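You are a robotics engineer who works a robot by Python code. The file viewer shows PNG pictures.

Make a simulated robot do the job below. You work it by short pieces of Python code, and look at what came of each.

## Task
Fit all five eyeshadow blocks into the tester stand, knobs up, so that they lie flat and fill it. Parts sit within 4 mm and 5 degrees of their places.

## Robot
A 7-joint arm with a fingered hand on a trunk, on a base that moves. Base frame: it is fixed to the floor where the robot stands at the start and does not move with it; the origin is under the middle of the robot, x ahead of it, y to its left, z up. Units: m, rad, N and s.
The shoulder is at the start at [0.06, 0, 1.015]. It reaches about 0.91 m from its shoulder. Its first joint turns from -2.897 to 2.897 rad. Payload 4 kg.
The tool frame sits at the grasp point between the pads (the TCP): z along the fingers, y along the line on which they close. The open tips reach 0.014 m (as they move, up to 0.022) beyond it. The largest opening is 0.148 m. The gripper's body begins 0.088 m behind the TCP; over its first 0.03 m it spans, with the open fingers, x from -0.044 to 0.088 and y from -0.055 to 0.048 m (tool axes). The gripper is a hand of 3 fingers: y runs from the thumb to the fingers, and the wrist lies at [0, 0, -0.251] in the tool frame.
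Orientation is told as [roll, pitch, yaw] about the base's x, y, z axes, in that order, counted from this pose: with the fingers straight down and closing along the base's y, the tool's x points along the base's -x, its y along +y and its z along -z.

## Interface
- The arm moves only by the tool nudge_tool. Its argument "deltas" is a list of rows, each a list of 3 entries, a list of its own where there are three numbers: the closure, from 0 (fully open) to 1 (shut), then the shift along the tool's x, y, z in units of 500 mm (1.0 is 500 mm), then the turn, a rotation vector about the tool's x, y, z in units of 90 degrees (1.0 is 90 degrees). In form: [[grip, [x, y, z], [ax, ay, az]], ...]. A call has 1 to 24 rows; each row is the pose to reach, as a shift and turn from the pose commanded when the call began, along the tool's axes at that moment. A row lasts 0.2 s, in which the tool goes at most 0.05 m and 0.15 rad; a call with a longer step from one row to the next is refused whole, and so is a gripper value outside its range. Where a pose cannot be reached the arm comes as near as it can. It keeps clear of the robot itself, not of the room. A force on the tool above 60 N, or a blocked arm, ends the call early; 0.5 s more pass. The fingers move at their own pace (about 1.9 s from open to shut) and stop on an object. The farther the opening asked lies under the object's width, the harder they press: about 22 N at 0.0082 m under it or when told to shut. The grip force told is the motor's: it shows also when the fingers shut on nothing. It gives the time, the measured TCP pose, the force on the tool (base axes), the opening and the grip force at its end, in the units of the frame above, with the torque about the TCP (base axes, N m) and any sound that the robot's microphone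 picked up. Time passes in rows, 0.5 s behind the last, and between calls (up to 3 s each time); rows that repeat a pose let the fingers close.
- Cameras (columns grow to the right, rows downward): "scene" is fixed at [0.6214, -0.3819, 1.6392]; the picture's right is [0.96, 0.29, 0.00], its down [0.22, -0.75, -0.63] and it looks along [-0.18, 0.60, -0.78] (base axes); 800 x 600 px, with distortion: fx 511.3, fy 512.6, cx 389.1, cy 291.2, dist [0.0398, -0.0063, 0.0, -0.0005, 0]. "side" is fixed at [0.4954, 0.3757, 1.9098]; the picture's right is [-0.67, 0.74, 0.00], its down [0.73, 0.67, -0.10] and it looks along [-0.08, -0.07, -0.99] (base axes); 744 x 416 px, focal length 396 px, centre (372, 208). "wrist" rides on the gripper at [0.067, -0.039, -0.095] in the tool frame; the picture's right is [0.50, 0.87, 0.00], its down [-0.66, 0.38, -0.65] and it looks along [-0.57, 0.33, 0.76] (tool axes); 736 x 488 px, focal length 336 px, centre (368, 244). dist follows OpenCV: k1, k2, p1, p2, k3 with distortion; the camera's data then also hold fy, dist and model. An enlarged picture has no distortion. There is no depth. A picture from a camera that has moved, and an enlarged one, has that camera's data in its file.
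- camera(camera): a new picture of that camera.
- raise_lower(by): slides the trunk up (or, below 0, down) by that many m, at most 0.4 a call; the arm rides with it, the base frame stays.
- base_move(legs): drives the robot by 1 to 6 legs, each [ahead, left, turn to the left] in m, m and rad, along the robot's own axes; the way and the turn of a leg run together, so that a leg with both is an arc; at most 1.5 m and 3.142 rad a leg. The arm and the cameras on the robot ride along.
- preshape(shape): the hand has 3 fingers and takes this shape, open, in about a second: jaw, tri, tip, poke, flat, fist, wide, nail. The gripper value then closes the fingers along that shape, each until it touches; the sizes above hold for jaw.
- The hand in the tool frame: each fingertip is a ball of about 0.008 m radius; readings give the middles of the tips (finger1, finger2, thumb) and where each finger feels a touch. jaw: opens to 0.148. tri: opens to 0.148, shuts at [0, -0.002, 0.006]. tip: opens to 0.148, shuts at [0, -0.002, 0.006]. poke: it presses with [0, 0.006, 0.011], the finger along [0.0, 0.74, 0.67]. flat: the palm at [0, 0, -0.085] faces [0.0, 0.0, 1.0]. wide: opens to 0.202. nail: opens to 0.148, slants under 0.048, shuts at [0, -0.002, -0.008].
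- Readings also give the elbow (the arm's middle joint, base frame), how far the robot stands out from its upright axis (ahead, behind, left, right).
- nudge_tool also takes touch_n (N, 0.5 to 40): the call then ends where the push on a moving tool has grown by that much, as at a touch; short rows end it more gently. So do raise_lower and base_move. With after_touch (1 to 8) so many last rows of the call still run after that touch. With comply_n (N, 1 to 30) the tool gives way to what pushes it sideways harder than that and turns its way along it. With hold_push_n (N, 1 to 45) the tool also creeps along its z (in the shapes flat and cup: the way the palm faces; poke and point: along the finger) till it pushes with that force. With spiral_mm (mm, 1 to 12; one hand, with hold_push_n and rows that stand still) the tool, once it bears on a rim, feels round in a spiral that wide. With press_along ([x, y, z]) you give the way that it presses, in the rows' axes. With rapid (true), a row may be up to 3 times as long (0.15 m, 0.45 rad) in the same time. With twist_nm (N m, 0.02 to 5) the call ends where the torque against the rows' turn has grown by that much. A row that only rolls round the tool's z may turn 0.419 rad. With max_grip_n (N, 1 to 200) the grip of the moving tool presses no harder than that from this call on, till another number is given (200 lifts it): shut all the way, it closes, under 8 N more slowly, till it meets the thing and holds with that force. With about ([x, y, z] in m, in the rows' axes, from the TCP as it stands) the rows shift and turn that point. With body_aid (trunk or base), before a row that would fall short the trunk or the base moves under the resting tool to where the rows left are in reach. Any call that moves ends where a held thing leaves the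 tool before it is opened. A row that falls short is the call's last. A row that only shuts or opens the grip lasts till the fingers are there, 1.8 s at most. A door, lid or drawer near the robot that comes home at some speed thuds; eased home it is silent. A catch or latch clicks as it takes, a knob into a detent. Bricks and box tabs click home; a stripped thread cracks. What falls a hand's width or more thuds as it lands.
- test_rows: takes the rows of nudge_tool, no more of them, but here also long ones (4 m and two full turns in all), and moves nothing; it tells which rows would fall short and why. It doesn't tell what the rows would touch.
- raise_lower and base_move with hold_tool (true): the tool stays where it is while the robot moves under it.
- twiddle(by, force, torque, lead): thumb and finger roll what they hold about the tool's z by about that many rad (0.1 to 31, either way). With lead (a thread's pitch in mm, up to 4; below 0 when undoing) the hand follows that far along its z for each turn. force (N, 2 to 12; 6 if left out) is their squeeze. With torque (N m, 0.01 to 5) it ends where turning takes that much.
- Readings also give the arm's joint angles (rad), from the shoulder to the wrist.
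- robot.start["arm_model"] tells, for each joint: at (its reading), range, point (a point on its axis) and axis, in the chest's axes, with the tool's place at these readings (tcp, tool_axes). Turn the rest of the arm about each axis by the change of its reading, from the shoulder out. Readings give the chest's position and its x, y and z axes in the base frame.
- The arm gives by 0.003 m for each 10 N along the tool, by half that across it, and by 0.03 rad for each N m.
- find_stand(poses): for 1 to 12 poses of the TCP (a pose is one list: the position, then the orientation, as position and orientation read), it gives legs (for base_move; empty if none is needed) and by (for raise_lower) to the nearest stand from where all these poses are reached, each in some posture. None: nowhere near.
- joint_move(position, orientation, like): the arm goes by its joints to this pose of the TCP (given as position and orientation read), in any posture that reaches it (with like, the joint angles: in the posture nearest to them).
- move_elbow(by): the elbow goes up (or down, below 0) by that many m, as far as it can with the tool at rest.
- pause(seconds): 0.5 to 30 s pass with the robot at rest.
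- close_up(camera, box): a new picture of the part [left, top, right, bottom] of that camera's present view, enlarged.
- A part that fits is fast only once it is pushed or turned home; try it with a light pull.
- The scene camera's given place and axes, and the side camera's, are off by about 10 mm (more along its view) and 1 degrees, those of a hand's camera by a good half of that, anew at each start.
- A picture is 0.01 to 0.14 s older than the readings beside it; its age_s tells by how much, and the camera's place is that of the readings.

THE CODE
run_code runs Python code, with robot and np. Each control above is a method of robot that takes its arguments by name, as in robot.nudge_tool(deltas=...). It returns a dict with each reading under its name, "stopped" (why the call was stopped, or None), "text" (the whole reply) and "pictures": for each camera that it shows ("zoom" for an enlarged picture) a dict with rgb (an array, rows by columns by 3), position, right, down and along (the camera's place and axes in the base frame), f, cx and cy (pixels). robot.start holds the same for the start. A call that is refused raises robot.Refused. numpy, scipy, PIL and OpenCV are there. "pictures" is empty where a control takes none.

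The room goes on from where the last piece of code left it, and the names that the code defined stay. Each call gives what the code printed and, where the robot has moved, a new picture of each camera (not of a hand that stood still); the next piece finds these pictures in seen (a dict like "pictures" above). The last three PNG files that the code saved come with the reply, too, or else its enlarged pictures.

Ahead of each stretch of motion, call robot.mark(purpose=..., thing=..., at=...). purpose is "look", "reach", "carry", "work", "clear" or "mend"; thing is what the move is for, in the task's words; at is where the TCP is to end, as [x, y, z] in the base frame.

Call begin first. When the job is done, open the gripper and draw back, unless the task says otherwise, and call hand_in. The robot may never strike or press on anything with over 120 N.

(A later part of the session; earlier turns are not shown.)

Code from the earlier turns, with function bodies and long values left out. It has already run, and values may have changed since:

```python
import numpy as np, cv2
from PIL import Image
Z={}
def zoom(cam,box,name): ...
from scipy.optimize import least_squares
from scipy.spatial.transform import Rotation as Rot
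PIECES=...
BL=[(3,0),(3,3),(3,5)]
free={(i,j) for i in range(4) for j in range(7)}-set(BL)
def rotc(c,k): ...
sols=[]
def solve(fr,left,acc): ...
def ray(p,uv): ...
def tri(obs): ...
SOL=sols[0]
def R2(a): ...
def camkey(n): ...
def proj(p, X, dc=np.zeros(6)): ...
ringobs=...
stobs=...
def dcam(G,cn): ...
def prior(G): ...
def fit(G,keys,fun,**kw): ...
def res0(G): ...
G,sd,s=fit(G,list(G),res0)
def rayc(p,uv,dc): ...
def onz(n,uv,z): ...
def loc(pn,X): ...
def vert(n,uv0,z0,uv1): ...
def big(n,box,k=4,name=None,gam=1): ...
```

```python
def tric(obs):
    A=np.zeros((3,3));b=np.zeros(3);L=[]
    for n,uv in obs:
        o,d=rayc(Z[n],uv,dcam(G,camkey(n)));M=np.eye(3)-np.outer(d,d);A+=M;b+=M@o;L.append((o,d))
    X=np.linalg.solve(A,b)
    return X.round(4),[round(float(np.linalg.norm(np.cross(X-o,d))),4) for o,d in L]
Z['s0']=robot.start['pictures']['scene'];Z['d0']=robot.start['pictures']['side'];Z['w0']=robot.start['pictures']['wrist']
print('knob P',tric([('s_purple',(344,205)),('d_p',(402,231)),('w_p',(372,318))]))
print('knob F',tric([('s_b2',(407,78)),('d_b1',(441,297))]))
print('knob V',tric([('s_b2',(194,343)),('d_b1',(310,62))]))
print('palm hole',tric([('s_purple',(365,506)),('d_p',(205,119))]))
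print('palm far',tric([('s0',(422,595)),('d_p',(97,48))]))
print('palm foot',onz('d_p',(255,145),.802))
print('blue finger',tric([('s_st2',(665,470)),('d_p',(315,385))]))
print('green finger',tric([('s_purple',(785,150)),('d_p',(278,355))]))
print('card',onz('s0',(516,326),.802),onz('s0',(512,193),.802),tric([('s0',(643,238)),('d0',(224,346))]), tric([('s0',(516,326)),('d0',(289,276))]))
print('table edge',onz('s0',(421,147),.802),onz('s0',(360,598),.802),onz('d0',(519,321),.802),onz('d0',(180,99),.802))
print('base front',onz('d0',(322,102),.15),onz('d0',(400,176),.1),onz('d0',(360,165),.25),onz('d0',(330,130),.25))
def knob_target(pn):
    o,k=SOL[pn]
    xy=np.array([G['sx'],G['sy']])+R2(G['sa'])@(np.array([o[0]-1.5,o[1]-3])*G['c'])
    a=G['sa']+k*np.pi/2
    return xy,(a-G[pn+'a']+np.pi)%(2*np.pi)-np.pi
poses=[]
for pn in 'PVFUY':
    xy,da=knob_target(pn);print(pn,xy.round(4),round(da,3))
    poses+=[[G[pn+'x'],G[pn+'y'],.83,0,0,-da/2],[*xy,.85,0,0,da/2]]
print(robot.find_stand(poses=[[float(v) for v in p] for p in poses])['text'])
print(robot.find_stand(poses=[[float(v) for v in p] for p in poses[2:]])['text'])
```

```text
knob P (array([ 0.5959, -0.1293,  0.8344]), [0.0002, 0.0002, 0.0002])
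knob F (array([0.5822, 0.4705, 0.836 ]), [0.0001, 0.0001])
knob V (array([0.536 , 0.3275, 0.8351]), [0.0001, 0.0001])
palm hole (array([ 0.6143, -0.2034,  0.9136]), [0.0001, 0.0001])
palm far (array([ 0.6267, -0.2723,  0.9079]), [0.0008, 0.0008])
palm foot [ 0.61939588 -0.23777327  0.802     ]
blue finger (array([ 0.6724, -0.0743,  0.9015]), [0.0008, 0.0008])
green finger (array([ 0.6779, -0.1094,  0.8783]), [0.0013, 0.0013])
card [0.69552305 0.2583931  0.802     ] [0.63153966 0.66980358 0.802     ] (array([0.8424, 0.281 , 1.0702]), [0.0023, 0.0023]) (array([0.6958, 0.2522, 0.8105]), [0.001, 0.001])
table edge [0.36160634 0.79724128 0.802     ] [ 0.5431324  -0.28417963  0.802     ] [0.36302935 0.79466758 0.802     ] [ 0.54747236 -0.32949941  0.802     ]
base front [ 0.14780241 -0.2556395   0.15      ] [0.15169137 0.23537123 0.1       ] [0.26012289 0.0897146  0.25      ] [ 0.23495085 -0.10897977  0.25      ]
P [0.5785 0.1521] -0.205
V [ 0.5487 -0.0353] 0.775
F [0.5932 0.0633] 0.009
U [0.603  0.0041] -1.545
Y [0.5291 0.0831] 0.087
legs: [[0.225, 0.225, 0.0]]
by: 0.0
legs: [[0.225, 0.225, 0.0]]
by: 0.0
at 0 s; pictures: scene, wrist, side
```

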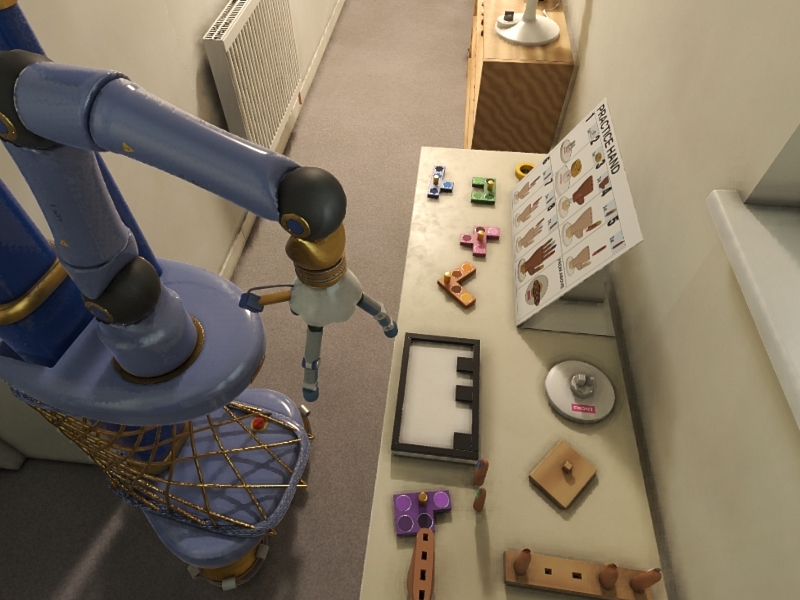

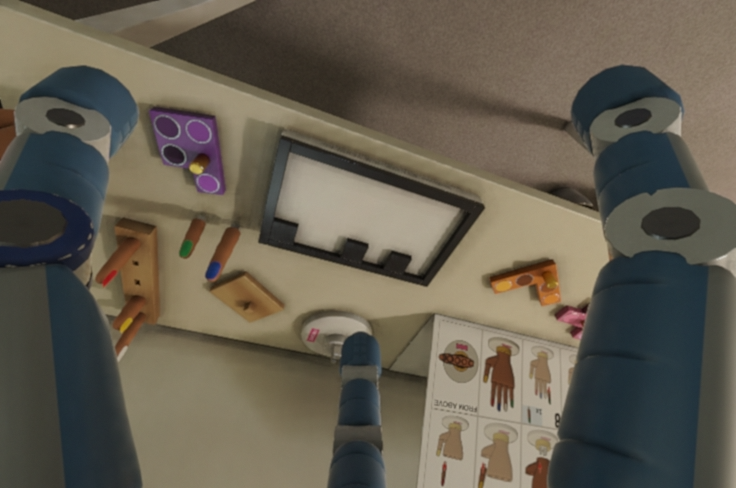

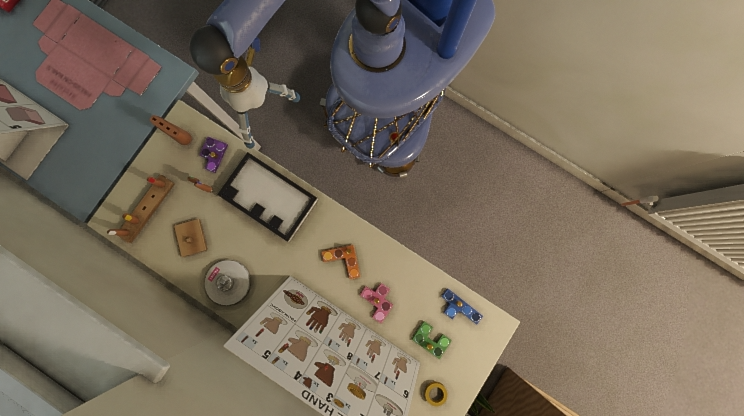

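```python
from scipy.ndimage import map_coordinates, gaussian_filter1d
C=0.03
G.update(g=.0006,th=.012,rr=.0117,hr=.0003,iw=.0605,il=.1055,ow=.0725,ol=.1175,hw=.008,bl=.0145,bx=.0303,c=.03)
def outline(cells):
    # list of (p0,p1,normal,e0,e1): unit edges in cell units; e = how the end moves along the tangent per unit shrink
    cs=set(cells);E=[]
    for (x,y) in cells:
        for n in [(1,0),(0,1),(-1,0),(0,-1)]:
            if (x+n[0],y+n[1]) not in cs:
                E.append((np.array([x,y])+.5*np.array(n),np.array(n,float),np.array([-n[1],n[0]],float)))
    return E
def piece_local(pn,G,kind):
    if kind=='ring':
        a=np.linspace(0,2*np.pi,48,endpoint=False);X=[];T=[]
        for c in PIECES[pn][1:]:
            X.append(np.c_[c[0]*G['c']+G['rr']*np.cos(a),c[1]*G['c']+G['rr']*np.sin(a),a*0+G['hr']]);T.append(np.c_[-np.sin(a),np.cos(a),a*0])
        return np.vstack(X),np.vstack(T),None
    X=[];T=[];N=[]
    for m,n,t in outline(PIECES[pn]):
        for s in np.linspace(-.38,.38,6):
            xy=(m+t*s)*G['c']-n*G['g']
            X.append([*xy,0 if kind=='top' else -G['th']]);T.append([*t,0]);N.append([*n,0])
    return np.array(X),np.array(T),np.array(N)
def stand_local(G,kind):
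    X=[];T=[];N=[];z=0 if kind=='top' else -G['hw']
    def seg(p,q,n,k):
        p=np.array(p);q=np.array(q);t=(q-p)/np.linalg.norm(q-p)
        for s in np.linspace(.06,.94,k) if k>8 else np.linspace(.15,.85,k):
            X.append([*(p+(q-p)*s),z]);T.append([*t,0]);N.append([*n,0])
    iw,il,ow,ol,bl,bx,c=[G[k] for k in ['iw','il','ow','ol','bl','bx','c']]
    seg((-iw,-il),(-iw,il),(1,0),50);seg((-iw,il),(iw,il),(0,-1),30);seg((-iw,-il),(bx,-il),(0,1),22)
    seg((iw,2.5*c),(iw,il),(-1,0),6);seg((iw,.5*c),(iw,1.5*c),(-1,0),6);seg((iw,-2.5*c),(iw,-.5*c),(-1,0),14)
    for j in (-3,0,2):
        seg((bx,j*c-bl),(bx,j*c+bl),(-1,0),8);seg((bx,j*c+bl),(iw,j*c+bl),(0,1),8)
        if j>-3: seg((bx,j*c-bl),(iw,j*c-bl),(0,-1),8)
    seg((-ow,-ol),(-ow,ol),(-1,0),40);seg((ow,-ol),(ow,ol),(1,0),40);seg((-ow,ol),(ow,ol),(0,1),26);seg((-ow,-ol),(ow,-ol),(0,-1),26)
    return np.array(X),np.array(T),np.array(N)
_cache={}
def local(obj,G,kind):
    key=(obj[0],kind)+tuple(G[k] for k in (['iw','il','ow','ol','bl','bx','c','hw'] if obj[0]=='s' else ['c','rr','hr','g','th']))
    if key not in _cache:
        if len(_cache)>3000:_cache.clear()
        _cache[key]=stand_local(G,kind) if obj[0]=='s' else piece_local(obj[0],G,kind)
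    return _cache[key]
def pose(obj,G):
    # obj: 's', a block letter, or a letter with a suffix (own z and tilt)
    z=G.get(obj+'z',G['zs'] if obj[0]=='s' else G['zb'])
    R=Rot.from_rotvec([G.get(obj+'u',0),G.get(obj+'v',0),0]).as_matrix()@Rot.from_rotvec([0,0,G[obj+'a']]).as_matrix()
    return R,np.array([G[obj+'x'],G[obj+'y'],z])
def boxes(obj,G):
    if obj[0]=='s':
        iw,il,ow,ol,bl,bx,c,h=[G[k] for k in ['iw','il','ow','ol','bl','bx','c','hw']]
        B=[((-ow,-ol,-h),(-iw,ol,0)),((iw,-ol,-h),(ow,ol,0)),((-ow,-ol,-h),(ow,-il,0)),((-ow,il,-h),(ow,ol,0))]
        B+=[((bx,j*c-bl,-h),(iw,j*c+bl,0)) for j in (-3,0,2)]
    else:
        h=C/2-G['g'];B=[];cs=set(PIECES[obj[0]])
        for x,y in cs:
            B.append(((x*C-h,y*C-h,-G['th']),(x*C+h+(.003 if (x+1,y) in cs else 0),y*C+h,0)))
            B.append(((x*C-h,y*C-h,-G['th']),(x*C+h,y*C+h+(.003 if (x,y+1) in cs else 0),0)))
        B.append(((-.0075,-.0075,0),(.0075,.0075,.023)))
    return B
def visible(X,o,objs,G,own=None):
    ok=np.ones(len(X),bool)
    for ob in objs:
        R,t=pose(ob,G);P=(X-t)@R;D=(o-t)@R-P
        D=np.where(abs(D)<1e-9,1e-9,D)
        for lo,hi in boxes(ob,G):
            m=.0002 if ob==own else -.0008
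            t0=(np.array(lo)+m-P)/D;t1=(np.array(hi)-m-P)/D
            a=np.minimum(t0,t1).max(1);b=np.maximum(t0,t1).min(1)
            ok&=~((b>a)&(b>0)&(a<1))
    return ok
def cam_of(n,G):
    # returns centre and axes with the fitted mount offset, and a per-picture offset of the hand
    p=Z[n];Rc=np.stack([p['right'],p['down'],p['along']],1)
    if '_R' not in p:
        U,_,Vt=np.linalg.svd(Rc);p['_R']=U@Vt
    Rc=p['_R'];dc=dcam(G,camkey(n))
    o=p['position']+Rc@dc[:3];Rc=Rc@Rot.from_rotvec(dc[3:]).as_matrix()
    k=p.get('shot')
    if k and k+'_0' in G:
        e=np.array([G[k+'_%d'%i] for i in range(6)]);Re=Rot.from_rotvec(e[3:]).as_matrix();t=SH[k]['t']
        o=t+e[:3]+Re@(o-t);Rc=Re@Rc
    return o,Rc
def pr(n,X,G,cam=None):
    o,Rc=cam or cam_of(n,G);p=Z[n];q=(np.atleast_2d(X)-o)@Rc
    return np.stack([p['cx']+p['f']*q[:,0]/q[:,2],p['cy']+p['f']*q[:,1]/q[:,2]],1)
SH={}
def measure(n,objs,G,Rmm=1.2,kinds=('ring','top','bot'),occ=None,Rpx=None):
    p=Z[n];im=p['rgb'].astype(float);H,W=im.shape[:2];o,Rc=cam_of(n,G);out=[]
    gray=im.mean(2);mn=im.min(2)
    for ob in objs:
        R,t=pose(ob,G)
        for kind in (('top','bot') if ob[0]=='s' else kinds):
            L,T,N=local(ob,G,kind);X=L@R.T+t;T=T@R.T
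            dep=(X-o)@Rc[:,2]
            uv=pr(n,X,G);tv=pr(n,X+T*1e-4,G)-uv;tv/=np.linalg.norm(tv,axis=1)[:,None];nv=np.c_[-tv[:,1],tv[:,0]]
            ok=(dep>.02)&(uv[:,0]>8)&(uv[:,0]<W-8)&(uv[:,1]>8)&(uv[:,1]<H-8)
            if N is not None:
                N=N@R.T;v=o-X;v/=np.linalg.norm(v,axis=1)[:,None];fc=(N*v).sum(1)
                ok&=(fc<-.02) if kind=='top' else (fc>.10)
                sg=np.sign(((pr(n,X+N*1e-4,G)-uv)*nv).sum(1));nv=nv*sg[:,None]
            ok&=visible(X,o,(occ or [])+list(objs),G,ob)
            if 'mask' in p:
                ok&=~p['mask'][np.clip(uv[:,1].astype(int),0,H-1),np.clip(uv[:,0].astype(int),0,W-1)]
            idx=[];M=[];NV=[]
            for i in np.where(ok)[0]:
                ppm=p['f']/dep[i]/1000;r=Rpx or max(3,Rmm*ppm)
                w=max(1.2,.45*ppm)
                s=np.arange(-r-3*w,r+3*w+.01,.25);q=np.linspace(-1,1,5)*max(1.5,.5*ppm)
                P=uv[i]+s[:,None,None]*nv[i]+q[None,:,None]*tv[i]-.5
                g=lambda A:map_coordinates(A,[P[...,1],P[...,0]],order=1,mode='nearest').mean(1)
                if kind=='ring':
                    f=gaussian_filter1d(g(mn),w*2);k=int(w*8)
                    sc=np.minimum(f-np.roll(f,k),f-np.roll(f,-k));thr=7
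                    sc2=2*f-np.roll(f,k)-np.roll(f,-k);sc2=np.where(sc>0,sc2,0)
                elif ob[0]=='s':
                    f=g(gray);sc=sc2=gaussian_filter1d(f,4,order=1)*4;thr=3
                else:
                    sc=sc2=np.sqrt(sum((gaussian_filter1d(g(im[...,c]),4,order=1)*4)**2 for c in range(3)));thr=5
                m=abs(s)<=r;j=np.argmax(np.where(m,sc2,-1e9))
                if sc[j]<thr or not(m[j-1] and m[j+1]):continue
                if ob[0]=='s' and f[max(0,j-12)]>.72*f[min(len(f)-1,j+12)]:continue
                den=sc2[j-1]-2*sc2[j]+sc2[j+1];d=s[j]+(.25*np.clip(.5*(sc2[j-1]-sc2[j+1])/den,-1,1) if den<0 else 0)
                idx.append(i);M.append(uv[i]+d*nv[i]);NV.append(nv[i])
            if idx: out.append(dict(n=n,ob=ob,kind=kind,idx=np.array(idx),M=np.array(M),N=np.array(NV)))
    return out
def eres(ms,G,sig=.7,rob=True):
    r=[];cams={};ps={}
    for m in ms:
        if m['n'] not in cams:cams[m['n']]=cam_of(m['n'],G)
        if m['ob'] not in ps:ps[m['ob']]=pose(m['ob'],G)
        R,t=ps[m['ob']];X=local(m['ob'],G,m['kind'])[0][m['idx']]@R.T+t
        e=((pr(m['n'],X,G,cams[m['n']])-m['M'])*m['N']).sum(1)
        if rob:
            e=e/sig;e=np.sign(e)*np.sqrt(np.log1p(e*e))*(1 if m['kind']=='ring' or m['ob'][0]=='s' else .5)*.5
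        r.append(e)
    return np.concatenate(r)
def overlay(n,ms,G,name=None,k=1.5):
    im=cv2.resize(Z[n]['rgb'],None,fx=k,fy=k,interpolation=cv2.INTER_CUBIC).copy()
    for m in ms:
        if m['n']!=n:continue
        e=eres([m],G,rob=False)
        for q,ee in zip(m['M'],e):cv2.circle(im,(int(q[0]*k),int(q[1]*k)),1,(0,255,0) if abs(ee)<1.2 else (255,0,0),-1)
    Image.fromarray(im).save((name or 'ov_'+n)+'.png')
views={'s_st1':['s'],'s_st2':['s'],'d_st':['s'],'w_stand':['s'],'s_purple':['P'],'d_p':['P'],'w_p':['P'],'s_b1':['Y','U'],'s_b2':['V','F'],'d_b1':['V','F'],'d_b2':['Y','U']}
keys=[k for k in G if k!='c']
for it in range(2):
    MS0=sum([measure(n,o,G,Rmm=1.2) for n,o in views.items()],[])
    G,sd,s=fit(G,keys,lambda H:np.r_[eres(MS0,H),prior(H)],max_nfev=25)
for k in keys: print(k,round(G[k],5),round(sd[k],5),end=' | ')
print()
for m in MS0:
    e=eres([m],G,rob=False);print(m['n'],m['ob'],m['kind'],len(e),np.median(e).round(2),np.median(abs(e)).round(2))
overlay('s_st1',MS0,G);overlay('w_stand',MS0,G);overlay('s_b2',MS0,G)
```

```text
zb 0.81334 0.00396 | sx 0.57906 0.00323 | sy 0.06017 0.00304 | sa 0.16358 0.00431 | zs 0.82814 0.00396 | ow 0.07219 7e-05 | ol 0.1173 0.00012 | Px 0.59702 0.00318 | Py -0.12928 0.00306 | Pa 0.36977 0.00439 | Vx 0.53665 0.00362 | Vy 0.32767 0.00303 | Va -0.61114 0.00452 | Fx 0.58277 0.00396 | Fy 0.47171 0.00307 | Fa 0.15544 0.00468 | Ux 0.57499 0.00446 | Uy 0.65376 0.00308 | Ua 0.1397 0.00454 | Yx 0.43932 0.00442 | Yy 0.63856 0.00304 | Ya 0.07593 0.00451 | scene0 0.00122 0.00355 | scene1 -0.00087 0.00309 | scene2 -0.01531 0.00386 | scene3 0.00741 0.00061 | scene4 -0.00304 0.00285 | scene5 0.00668 0.00336 | side0 -0.00221 0.00351 | side1 -0.00252 0.00394 | side2 0.00627 0.00393 | side3 0.00438 0.00273 | side4 0.00042 0.00217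 | side5 -0.00433 0.0043 | wrist0 0.00157 0.00285 | wrist1 -5e-05 0.00296 | wrist2 0.00266 0.00417 | wrist3 -0.00235 0.00199 | wrist4 -0.00087 0.00309 | wrist5 -0.00045 0.00329 | g 0.00053 0.00011 | th 0.0106 0.00046 | rr 0.01165 2e-05 | hr 0.0011 0.00024 | iw 0.06046 0.0002 | il 0.1055 0.00012 | hw 0.00709 0.00033 | bl 0.01453 0.0001 | bx 0.03056 0.00025 | 
s_st1 s top 103 -0.0 0.15
s_st1 s bot 39 0.1 0.33
s_st2 s top 80 0.02 0.22
s_st2 s bot 33 -0.24 0.28
d_st s top 142 0.1 0.2
d_st s bot 72 -0.01 0.11
w_stand s top 140 0.02 0.12
w_stand s bot 124 0.03 0.11
s_purple P ring 186 -0.58 0.58
s_purple P top 27 0.75 0.75
s_purple P bot 14 0.09 0.22
d_p P ring 175 -0.23 0.25
d_p P top 30 -0.4 0.4
d_p P bot 18 0.09 0.11
w_p P ring 187 0.32 0.32
w_p P top 25 0.06 0.29
w_p P bot 28 -0.53 0.53
s_b1 Y ring 179 0.17 0.17
s_b1 Y top 34 -0.23 0.73
s_b1 Y bot 8 0.11 0.17
s_b1 U ring 180 0.18 0.19
s_b1 U top 25 -0.22 0.34
s_b1 U bot 10 0.21 0.24
s_b2 V ring 187 0.18 0.18
s_b2 V top 28 -0.14 0.19
s_b2 V bot 20 0.33 0.51
s_b2 F ring 175 0.22 0.22
s_b2 F top 36 0.34 0.39
s_b2 F bot 8 0.31 0.52
d_b1 V ring 167 -0.33 0.4
d_b1 V top 42 0.02 0.21
d_b1 F ring 74 -0.48 0.49
d_b1 F top 36 -0.04 0.24
d_b2 Y ring 192 -0.05 0.09
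d_b2 Y top 34 -0.26 0.33
d_b2 Y bot 9 0.09 0.16
d_b2 U ring 182 -0.15 0.22
d_b2 U top 20 0.82 0.83
d_b2 U bot 14 -0.05 0.07
at 0 s; pictures: ov_s_st1.png, ov_w_stand.png, ov_s_b2.png
```

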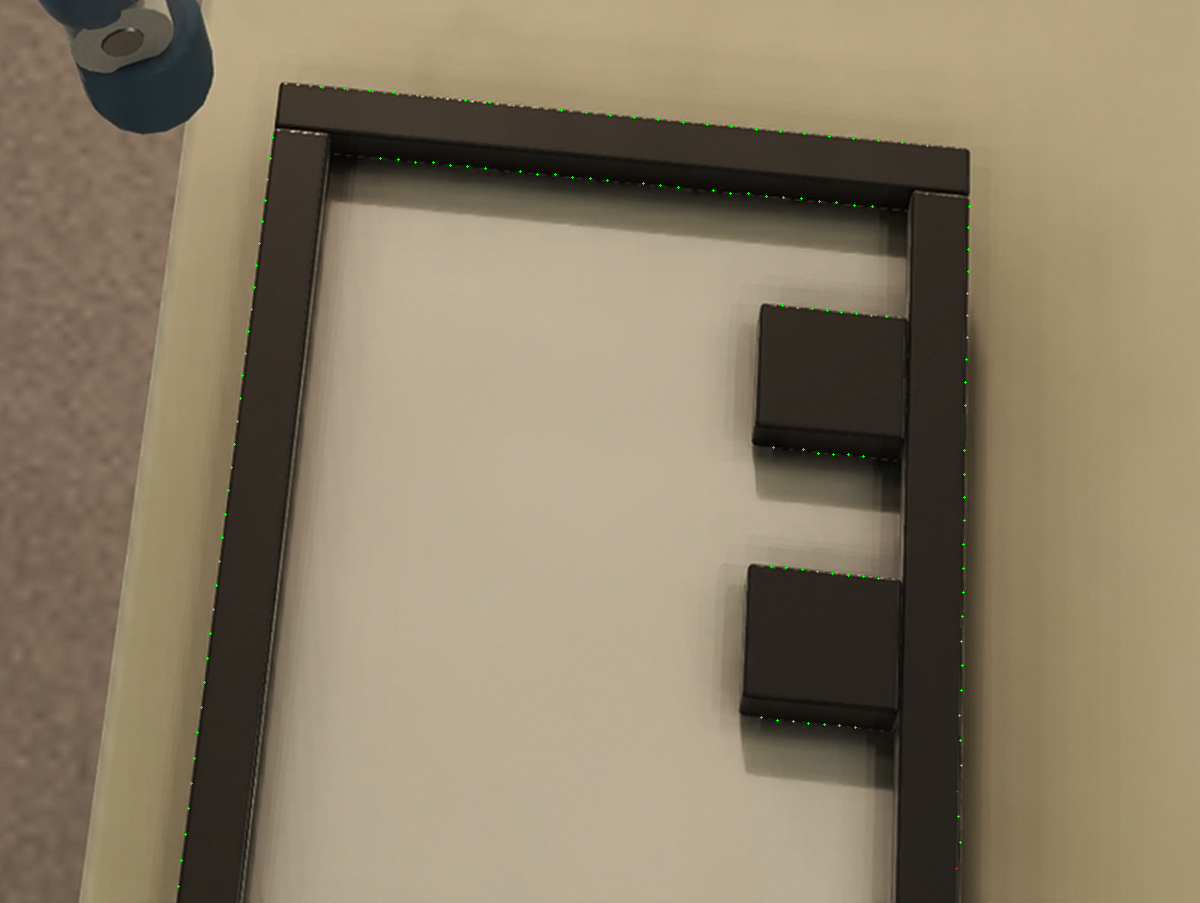

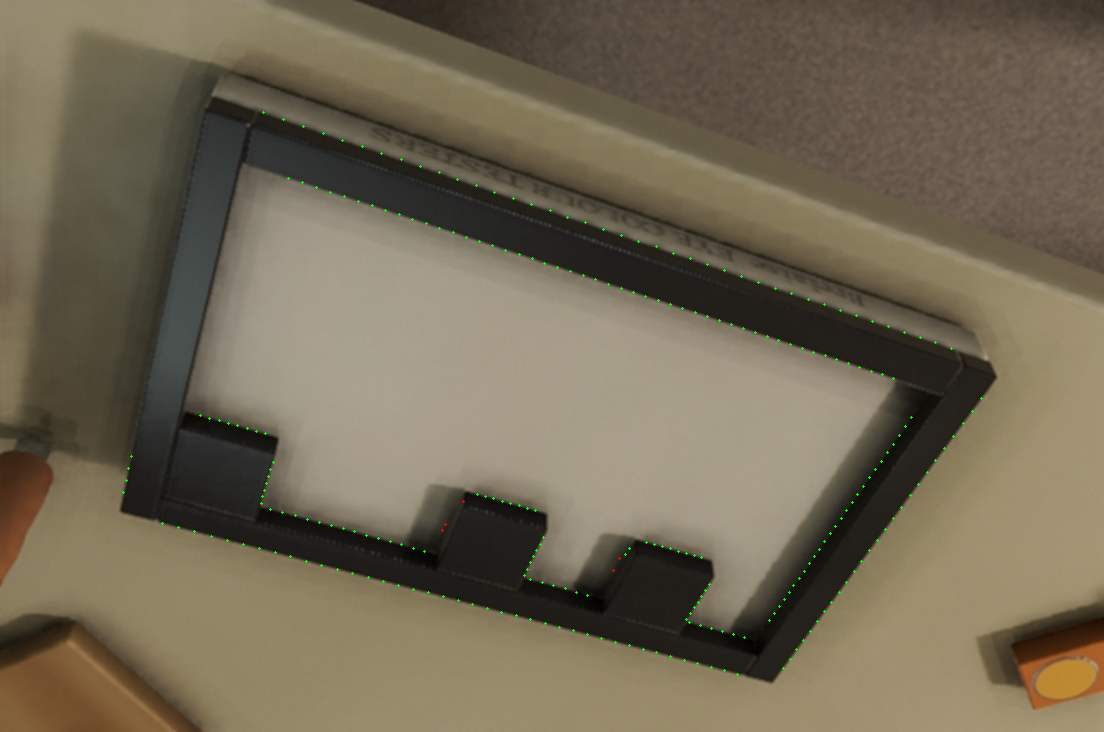

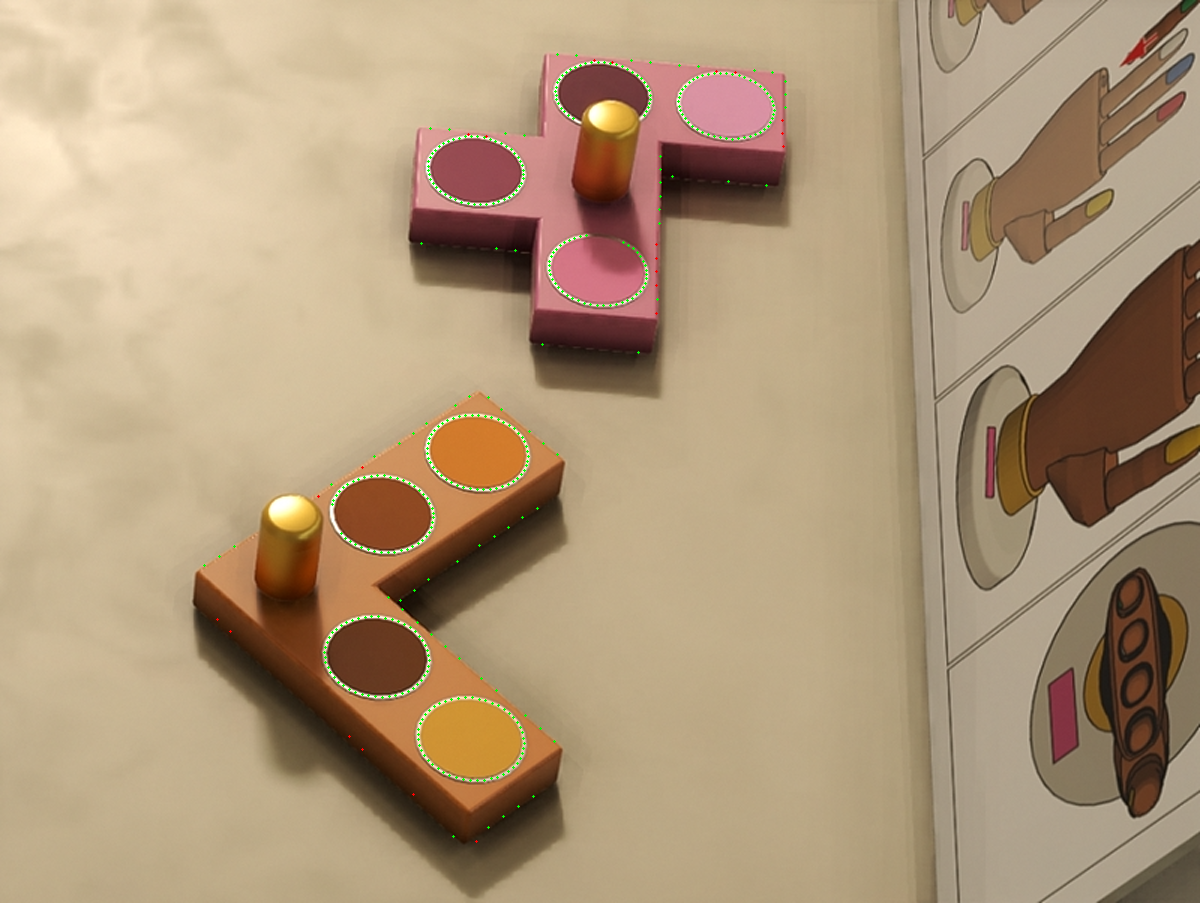

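```python
R0=np.diag([-1.,1,-1])
def Rrpy(o): return Rot.from_euler('xyz',o).as_matrix()@R0
def rpy(R): return Rot.from_matrix(R@R0).as_euler('xyz')
CMD=dict(p=np.array([.4315,-.023,1.049]),R=R0.copy(),g=0.)
LAST=robot.start
def row(p,R,g):
    return [float(np.clip(g,0,1)),[float(v) for v in CMD['R'].T@(p-CMD['p'])/.5],[float(v) for v in Rot.from_matrix(CMD['R'].T@R).as_rotvec()/(np.pi/2)]]
def curve(ctrl,R1,g1=None,vmax=.04,wmax=.12,nmin=3,rwin=(0,1),gwin=(0,1),p0=None,Ra=None,g0=None):
    # Bezier through control points, eased at both ends; returns poses
    p0=CMD['p'] if p0 is None else p0;Ra=CMD['R'] if Ra is None else Ra;g0=CMD['g'] if g0 is None else g0
    g1=g0 if g1 is None else g1
    P=np.array([p0]+list(ctrl),float);u=np.linspace(0,1,400)[:,None,None];Q=np.repeat(P[None],400,0)
    while Q.shape[1]>1:Q=Q[:,:-1]*(1-u)+Q[:,1:]*u
    Q=Q[:,0];L=np.r_[0,np.cumsum(np.linalg.norm(np.diff(Q,axis=0),axis=1))]+np.arange(400)*1e-12
    rv=Rot.from_matrix(Ra.T@R1).as_rotvec()
    def ease(t,a=.3):
        t=np.clip(t,0,1);v=1/(1-a)
        return np.where(t<a,v*t*t/(2*a),np.where(t>1-a,1-v*(1-t)**2/(2*a),v*(t-a/2)))
    for n in range(nmin,60):
        t=np.arange(n+1)/n;s=ease(t)*L[-1];w=ease((t-rwin[0])/(rwin[1]-rwin[0]),.2)
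        if np.diff(s).max()<=vmax and np.diff(w).max()*np.linalg.norm(rv)<=wmax:break
    gg=g0+(g1-g0)*np.clip((t-gwin[0])/(gwin[1]-gwin[0]),0,1)
    return [(np.array([np.interp(s[i],L,Q[:,k]) for k in range(3)]),Ra@Rot.from_rotvec(rv*w[i]).as_matrix(),gg[i]) for i in range(1,n+1)]
def show(r):
    print('stopped',r['stopped'],'| pos',r['position'],'ori',r['orientation'],'| F',r['contact_force'],'T',r['torque'],'| open',r['opening'],'grip',r['grasp_force'])
    print('   meas-cmd mm',((np.array(r['position'])-CMD['p'])*1000).round(1),'mrad',(Rot.from_matrix(Rrpy(r['orientation'])@CMD['R'].T).as_rotvec()*1000).round(1),'tips',r['fingertips'])
def run(path,**kw):
    global LAST
    assert len(path)<=24,len(path)
    r=robot.nudge_tool(deltas=[row(*q) for q in path],**kw);LAST=r
    if r['stopped'] is None: CMD.update(p=path[-1][0].copy(),R=path[-1][1].copy(),g=path[-1][2])
    else: CMD.update(p=np.array(r['position']),R=Rrpy(r['orientation']),g=path[-1][2]);print(r['text'])
    show(r);return r
def test(path): print(robot.test_rows(deltas=[row(*q) for q in path])['text'])
GO=.76
tgt=np.array([G['Px'],G['Py'],.885])
path=curve([[.53,-.09,1.03],[tgt[0],tgt[1],.98],tgt],Rrpy([0,0,-.2]),GO,vmax=.032,gwin=(0,.55),rwin=(0,.8))
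print(len(path));test(path)
robot.mark(purpose='reach',thing='purple eyeshadow block',at=[G['Px'],G['Py'],.832])
r=run(path);print(r['text'])
```

```text
13
every row is in reach
fingertips at the last pose, as now bent (base frame): [[0.535, -0.075, 0.88], [0.675, -0.103, 0.88], [0.581, -0.21, 0.88]]
stopped None | pos [0.5968, -0.129, 0.8859] ori [0.002, 0.002, -0.199] | F [-0.1, -0.3, -1.4] T [0.02, -0.02, -0.01] | open 0.0349 grip 0.0
   meas-cmd mm [-0.2  0.3  0.9] mrad [2.4 1.6 1. ] tips [[0.0219, 0.0131, 0.006], [-0.0213, 0.0127, 0.0057], [0.0, -0.0256, 0.0053]]
clock: 3.1
position: [0.5968, -0.129, 0.8859]
orientation: [0.002, 0.002, -0.199]
contact_force: [-0.1, -0.3, -1.4]
torque: [0.02, -0.02, -0.01]
opening: 0.0349
grasp_force: 0.0
shape: jaw
fingertips: [[0.0219, 0.0131, 0.006], [-0.0213, 0.0127, 0.0057], [0.0, -0.0256, 0.0053]]
joint angles: [0.211, 0.707, -0.042, 1.323, 0.031, 1.112, -1.628]
elbow: [0.3022, -0.0553, 1.2481]
joints allow a turn about the tool's z of: [5.236, -1.92]
trunk travel left (down, up): [-0.45, 0.14]
robot x, y, heading: [0.0017, 0.0011, 0.001]
stands out: [0.662, 0.285, 0.339, 0.261]
chest position: [0.0005, 0.0007, 1.0141]
chest axes: [[1.0, 0.0, -0.0001], [0.0, 1.0, 0.0], [0.0001, 0.0, 1.0]]
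at 3 s; pictures: scene, wrist, side
```

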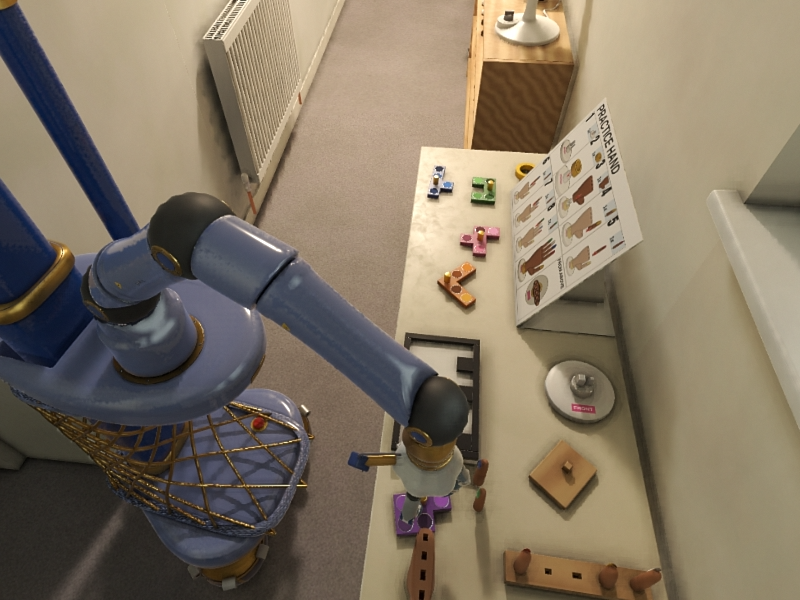

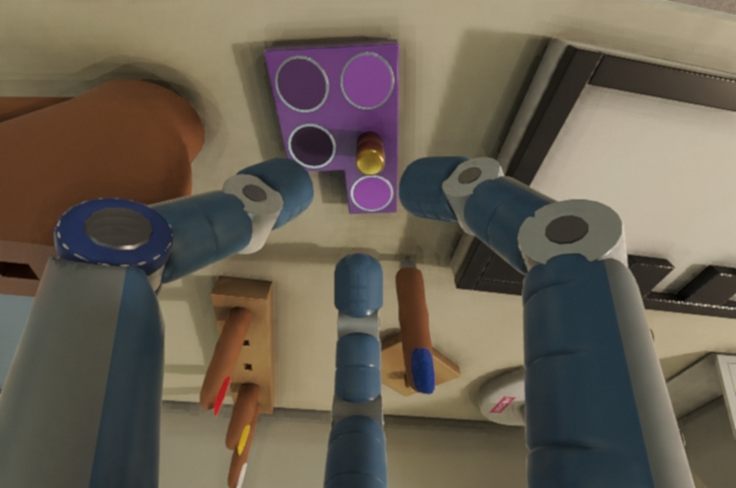

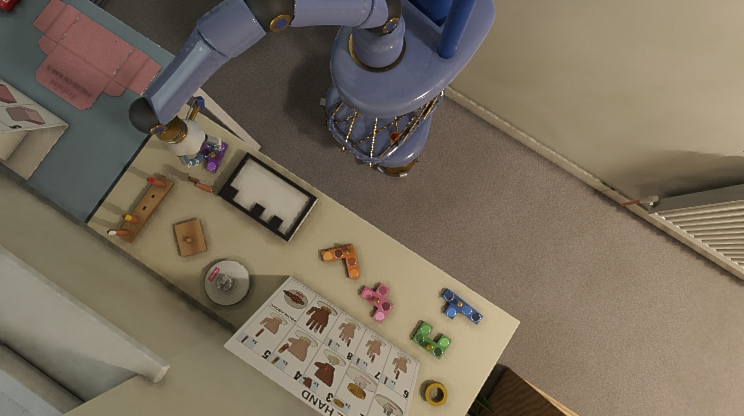

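```python
def shot(k):
    SH[k]=dict(t=np.array(LAST['position']),R=Rrpy(LAST['orientation']),cmd=CMD['p'].copy(),cmdR=CMD['R'].copy(),tips=np.array(LAST['fingertips']))
    for i in range(6):G[k+'_%d'%i]=0.
def zq(cam,box,name,k=None,save=True):
    p=robot.close_up(camera=cam,box=[int(b) for b in box])['pictures']['zoom'];Z[name]=p
    if k:p['shot']=k
    if save:Image.fromarray(p['rgb']).save(name+'.png')
    return p
shot('a1')
Z['w_a1']=seen['wrist'];Z['w_a1']['shot']='a1'
zq('wrist',[230,30,470,200],'w_a1p','a1',False)
zq('wrist',[450,20,736,320],'w_a1s','a1',False)
zq('wrist',[220,120,520,330],'w_a1f','a1')
zq('scene',[340,420,510,560],'s_a1')
zq('side',[120,90,260,210],'d_a1')
print({a:b for a,b in Z['w_a1'].items() if a!='rgb'})
```

```text
{'position': array([ 0.5244, -0.1559,  0.9805]), 'right': array([-3.192e-01,  9.477e-01,  2.000e-04]), 'down': array([0.7169, 0.2413, 0.6541]), 'along': array([ 0.6198,  0.2089, -0.7565]), 'f': 336.2, 'cx': 368.0, 'cy': 244.0, 'age_s': 0.038, 'shot': 'a1'}
at 3 s; pictures: w_a1f.png, s_a1.png, d_a1.png
```

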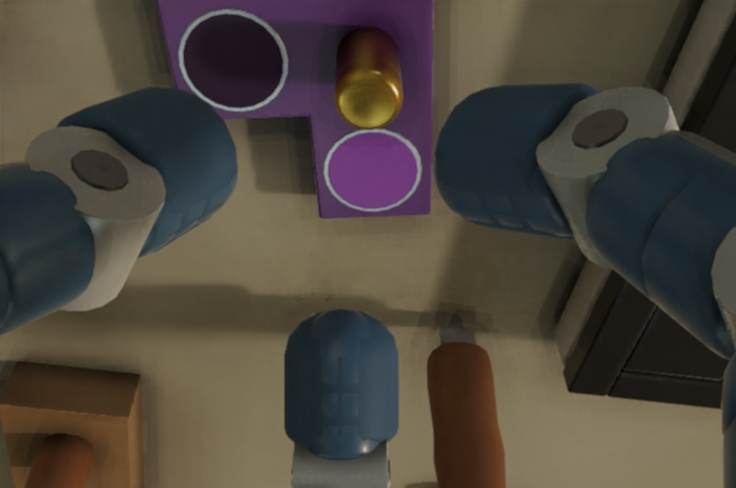

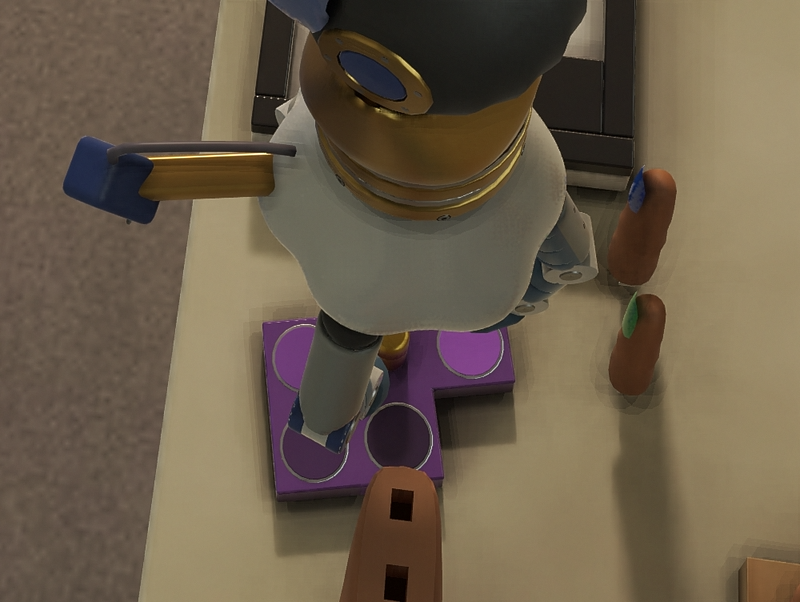

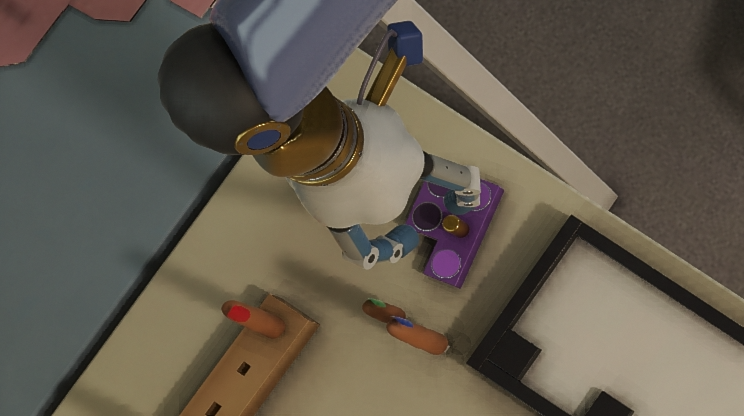

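```python
def sprior(G,ks):
    return np.concatenate([np.array([G[k+'_%d'%i] for i in range(6)])/np.array([.0005]*3+[.002]*3) for k in ks])
def skeys(ks): return [k+'_%d'%i for k in ks for i in range(6)]
def fingermask(n):
    im=cv2.GaussianBlur(Z[n]['rgb'],(0,0),1.5).astype(float)
    r,g,b=im[...,0],im[...,1],im[...,2]
    m=((b>r*1.25+3)&(g>r*1.15+2)&(b<g*1.5)&(b>g*.98)).astype(np.uint8)
    m=cv2.morphologyEx(m,cv2.MORPH_OPEN,np.ones((9,9),np.uint8))
    return m
def tipsdraw(n,k,name):
    S=SH[k];im=cv2.resize(Z[n]['rgb'],None,fx=1.5,fy=1.5,interpolation=cv2.INTER_CUBIC)
    o,Rc=cam_of(n,G)
    for t in S['tips']:
        X=S['t']+S['R']@t;d=(X-o)/np.linalg.norm(X-o);a=np.cross(d,[0,0,1]);a/=np.linalg.norm(a);b=np.cross(d,a)
        th=np.linspace(0,2*np.pi,60)[:,None]
        for q in pr(n,X+.008*(a*np.cos(th)+b*np.sin(th)),G):cv2.circle(im,(int(q[0]*1.5),int(q[1]*1.5)),1,(255,255,0),-1)
    Image.fromarray(im).save(name+'.png')
# coarse alignment on ring centres first
obs=[('P',(-1,0),(368,80)),('P',(1,0),(372,193)),('P',(-1,-1),(302,83)),('P',(0,-1),(312,146))]
def r1(H):
    R,t=pose('P',H);X=np.array([[c[0]*C,c[1]*C,H['hr']] for _,c,_ in obs])@R.T+t
    return np.r_[(pr('w_a1',X,H)-[o[2] for o in obs]).ravel(),eres(MS0,H),prior(H),sprior(H,['a1'])]
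print(r1(G)[:8].round(1))
GEO=['g','th','rr','hr','iw','il','ow','ol','hw','bl','bx']
base_keys=[k for k in keys if k not in GEO]
G,sd,s=fit(G,base_keys+skeys(['a1']),r1,max_nfev=15)
for it in range(2):
    MS1=measure('w_a1p',['P'],G,Rmm=1.5)+measure('w_a1s',['s'],G,Rmm=2 if it==0 else 1)
    G,sd,s=fit(G,base_keys+skeys(['a1']),lambda H:np.r_[eres(MS0+MS1,H),prior(H),sprior(H,['a1'])],max_nfev=15)
for k in sd: print(k,round(G[k],5),round(sd[k],5),end=' | ')
overlay('w_a1p',MS1,G);overlay('w_a1s',MS1,G);tipsdraw('w_a1f','a1','tips')
```

```text
[-1.6  4.1 -0.6  2.5 -0.7  4.3 -0.6  2.6]
zb 0.81291 0.00382 | sx 0.57917 0.0028 | sy 0.06137 0.00229 | sa 0.16261 0.00315 | zs 0.8277 0.00382 | Px 0.5969 0.00253 | Py -0.12811 0.00231 | Pa 0.36915 0.00321 | Vx 0.53705 0.00334 | Vy 0.32891 0.00224 | Va -0.61225 0.00343 | Fx 0.58333 0.00368 | Fy 0.47291 0.00231 | Fa 0.15435 0.00364 | Ux 0.57575 0.00413 | Uy 0.65497 0.00231 | Ua 0.13859 0.00347 | Yx 0.44006 0.0041 | Yy 0.63992 0.00216 | Ya 0.07483 0.00342 | scene0 0.00113 0.00239 | scene1 -0.00151 0.00293 | scene2 -0.01421 0.00341 | scene3 0.00743 0.00055 | scene4 -0.00231 0.0022 | scene5 0.00751 0.00244 | side0 -0.00156 0.00337 | side1 -0.00131 0.00337 | side2 0.00656 0.00384 | side3 0.00436 0.00269 | side4 0.00054 0.00211 | side5 -0.00323 0.00316 | wrist0 0.00194 0.00227 | wrist1 0.00028 0.00277 | wrist2 0.0033 0.0036 | wrist3 -0.0021 0.00113 | wrist4 0.0004 0.00209 | wrist5 0.00082 0.00241 | a1_0 0.00011 0.00042 | a1_1 -3e-05 0.00044 | a1_2 0.0006 0.00025 | a1_3 0.00231 0.00116 | a1_4 -0.00028 0.00162 | a1_5 0.00015 0.00081 |
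at 3 s; pictures: ov_w_a1p.png, ov_w_a1s.png, tips.png
```

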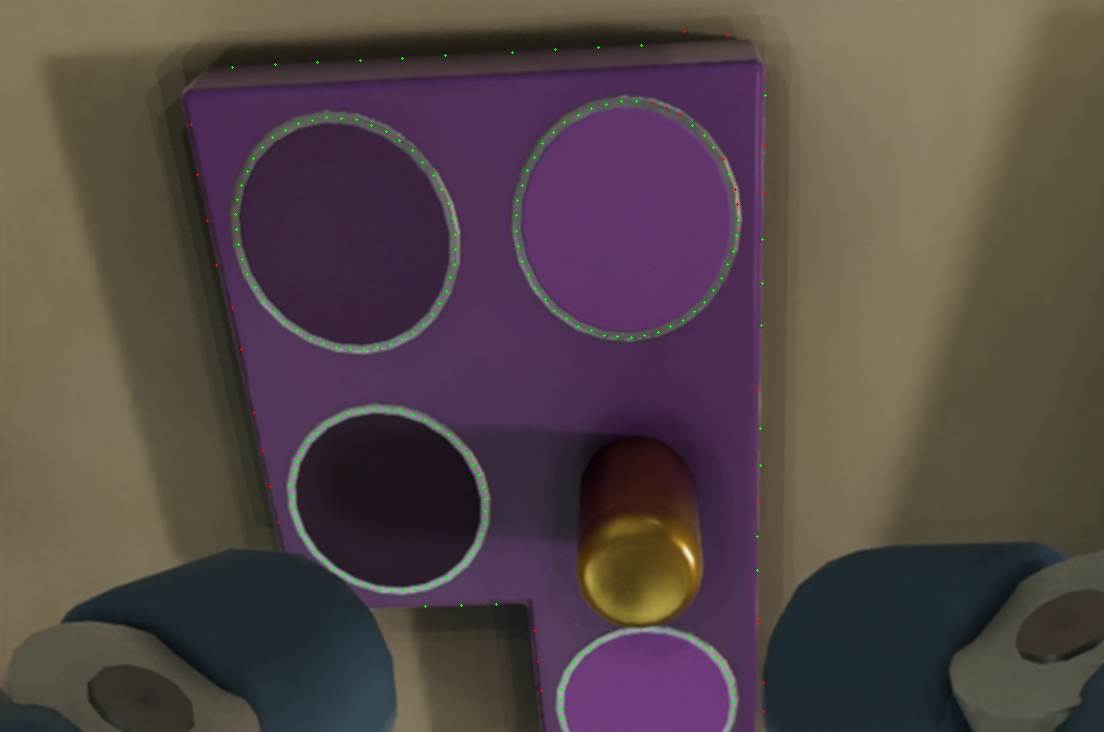

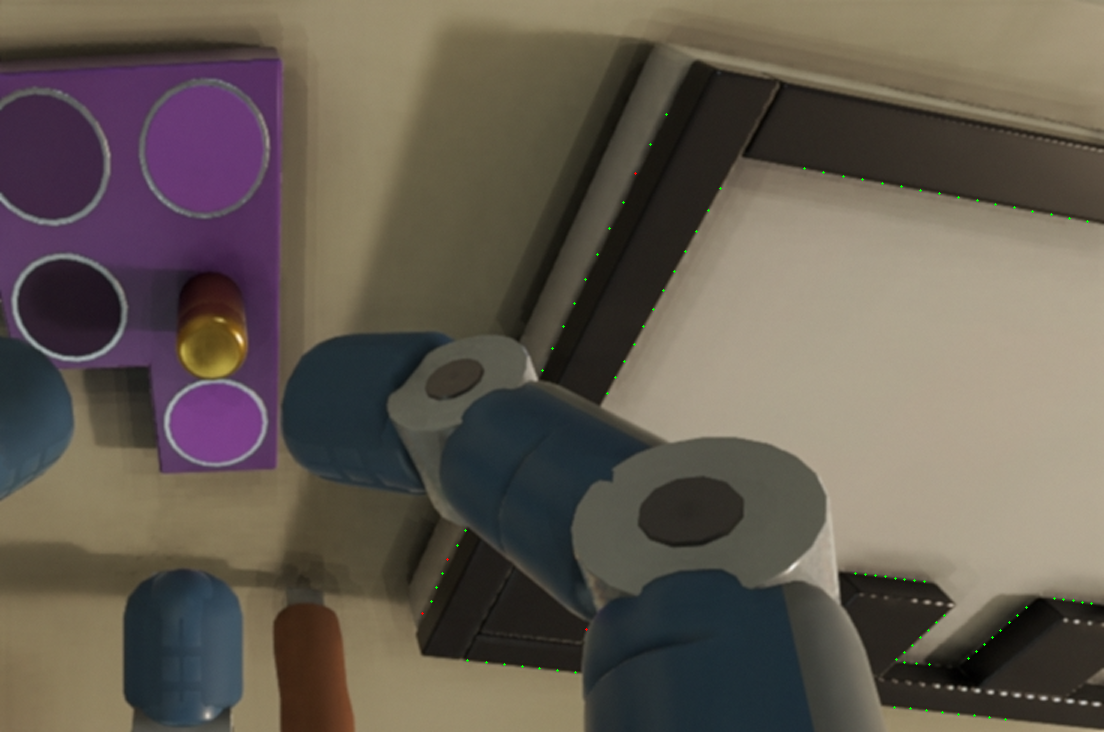

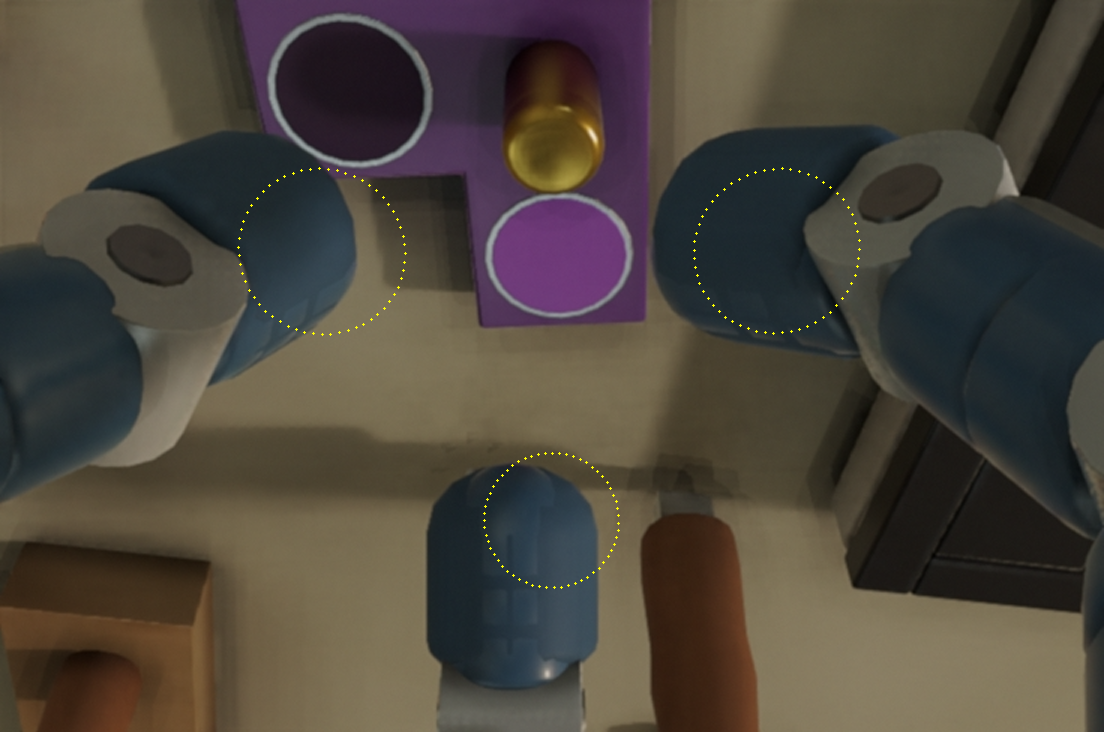

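```python
G['tipr']=.008
def toolpt(k,H,x):
    S=SH[k];e=np.array([H[k+'_%d'%i] for i in range(6)])
    return S['t']+e[:3]+Rot.from_rotvec(e[3:]).as_matrix()@S['R']@np.array(x)
def tipres(H):
    n='w_a1f';cam=cam_of(n,H);r=.0255;f=Z[n]['f']
    X=np.array([toolpt('a1',H,x) for x in [(r*.866,r*.5,.006),(-r*.866,r*.5,.006),(0,-r,.006),(-.055*.866,.055*.5,-.04)]])
    uv=pr(n,X,H,cam);rad=f*H['tipr']/((X-cam[0])@cam[1][:,2])
    u2=pr('w_a1',X[3],H)[0]
    return np.array([(uv[1,0]-512/1.5)/1.5,(u2[0]-356.5)/1.,(uv[0,0]-rad[0]-654/1.5)/4,(uv[2,0]+rad[2]-356/1.5)/4,(uv[1,1]-rad[1]-464/1.5)/4,(uv[0,1]-238/1.5)/6,(H['tipr']-.008)/.0007])
G,sd,s=fit(G,base_keys+skeys(['a1'])+['tipr'],lambda H:np.r_[eres(MS0+MS1,H),prior(H),sprior(H,['a1']),tipres(H)],max_nfev=20)
for k in sd: print(k,round(G[k],5),round(sd[k],5),end=' | ')
print(tipres(G).round(1));tipsdraw('w_a1f','a1','tips')
```

```text
zb 0.81211 0.00252 | sx 0.57803 0.00164 | sy 0.06585 0.00075 | sa 0.16532 0.00247 | zs 0.82688 0.00252 | Px 0.59627 0.00157 | Py -0.12357 0.00075 | Pa 0.37172 0.00255 | Vx 0.5352 0.00194 | Vy 0.33329 0.00077 | Va -0.60958 0.00283 | Fx 0.58109 0.00216 | Fy 0.47741 0.00078 | Fa 0.15702 0.00309 | Ux 0.57303 0.00248 | Uy 0.65946 0.00081 | Ua 0.14123 0.00289 | Yx 0.43737 0.00246 | Yy 0.64406 0.00086 | Ya 0.07749 0.00283 | scene0 0.00254 0.00193 | scene1 -0.00433 0.00159 | scene2 -0.01079 0.0021 | scene3 0.00751 0.00054 | scene4 -0.00401 0.00177 | scene5 0.00545 0.00196 | side0 0.00247 0.00231 | side1 0.00051 0.00315 | side2 0.0071 0.00251 | side3 0.00467 0.00261 | side4 0.00067 0.00207 | side5 -0.00593 0.00246 | wrist0 0.0061 0.00029 | wrist1 0.00066 0.00069 | wrist2 0.00476 0.00297 | wrist3 -0.00221 0.00112 | wrist4 0.00137 0.00167 | wrist5 -0.00139 0.00187 | a1_0 -0.00033 0.00035 | a1_1 7e-05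 0.00042 | a1_2 0.00061 0.00025 | a1_3 0.00286 0.00112 | a1_4 7e-05 0.00161 | a1_5 0.00046 0.00079 | tipr 0.00763 0.00046 | [-0.1  0.3  0.1  0.  -0.7  1.1 -0.5]
at 3 s; pictures: tips.png
```

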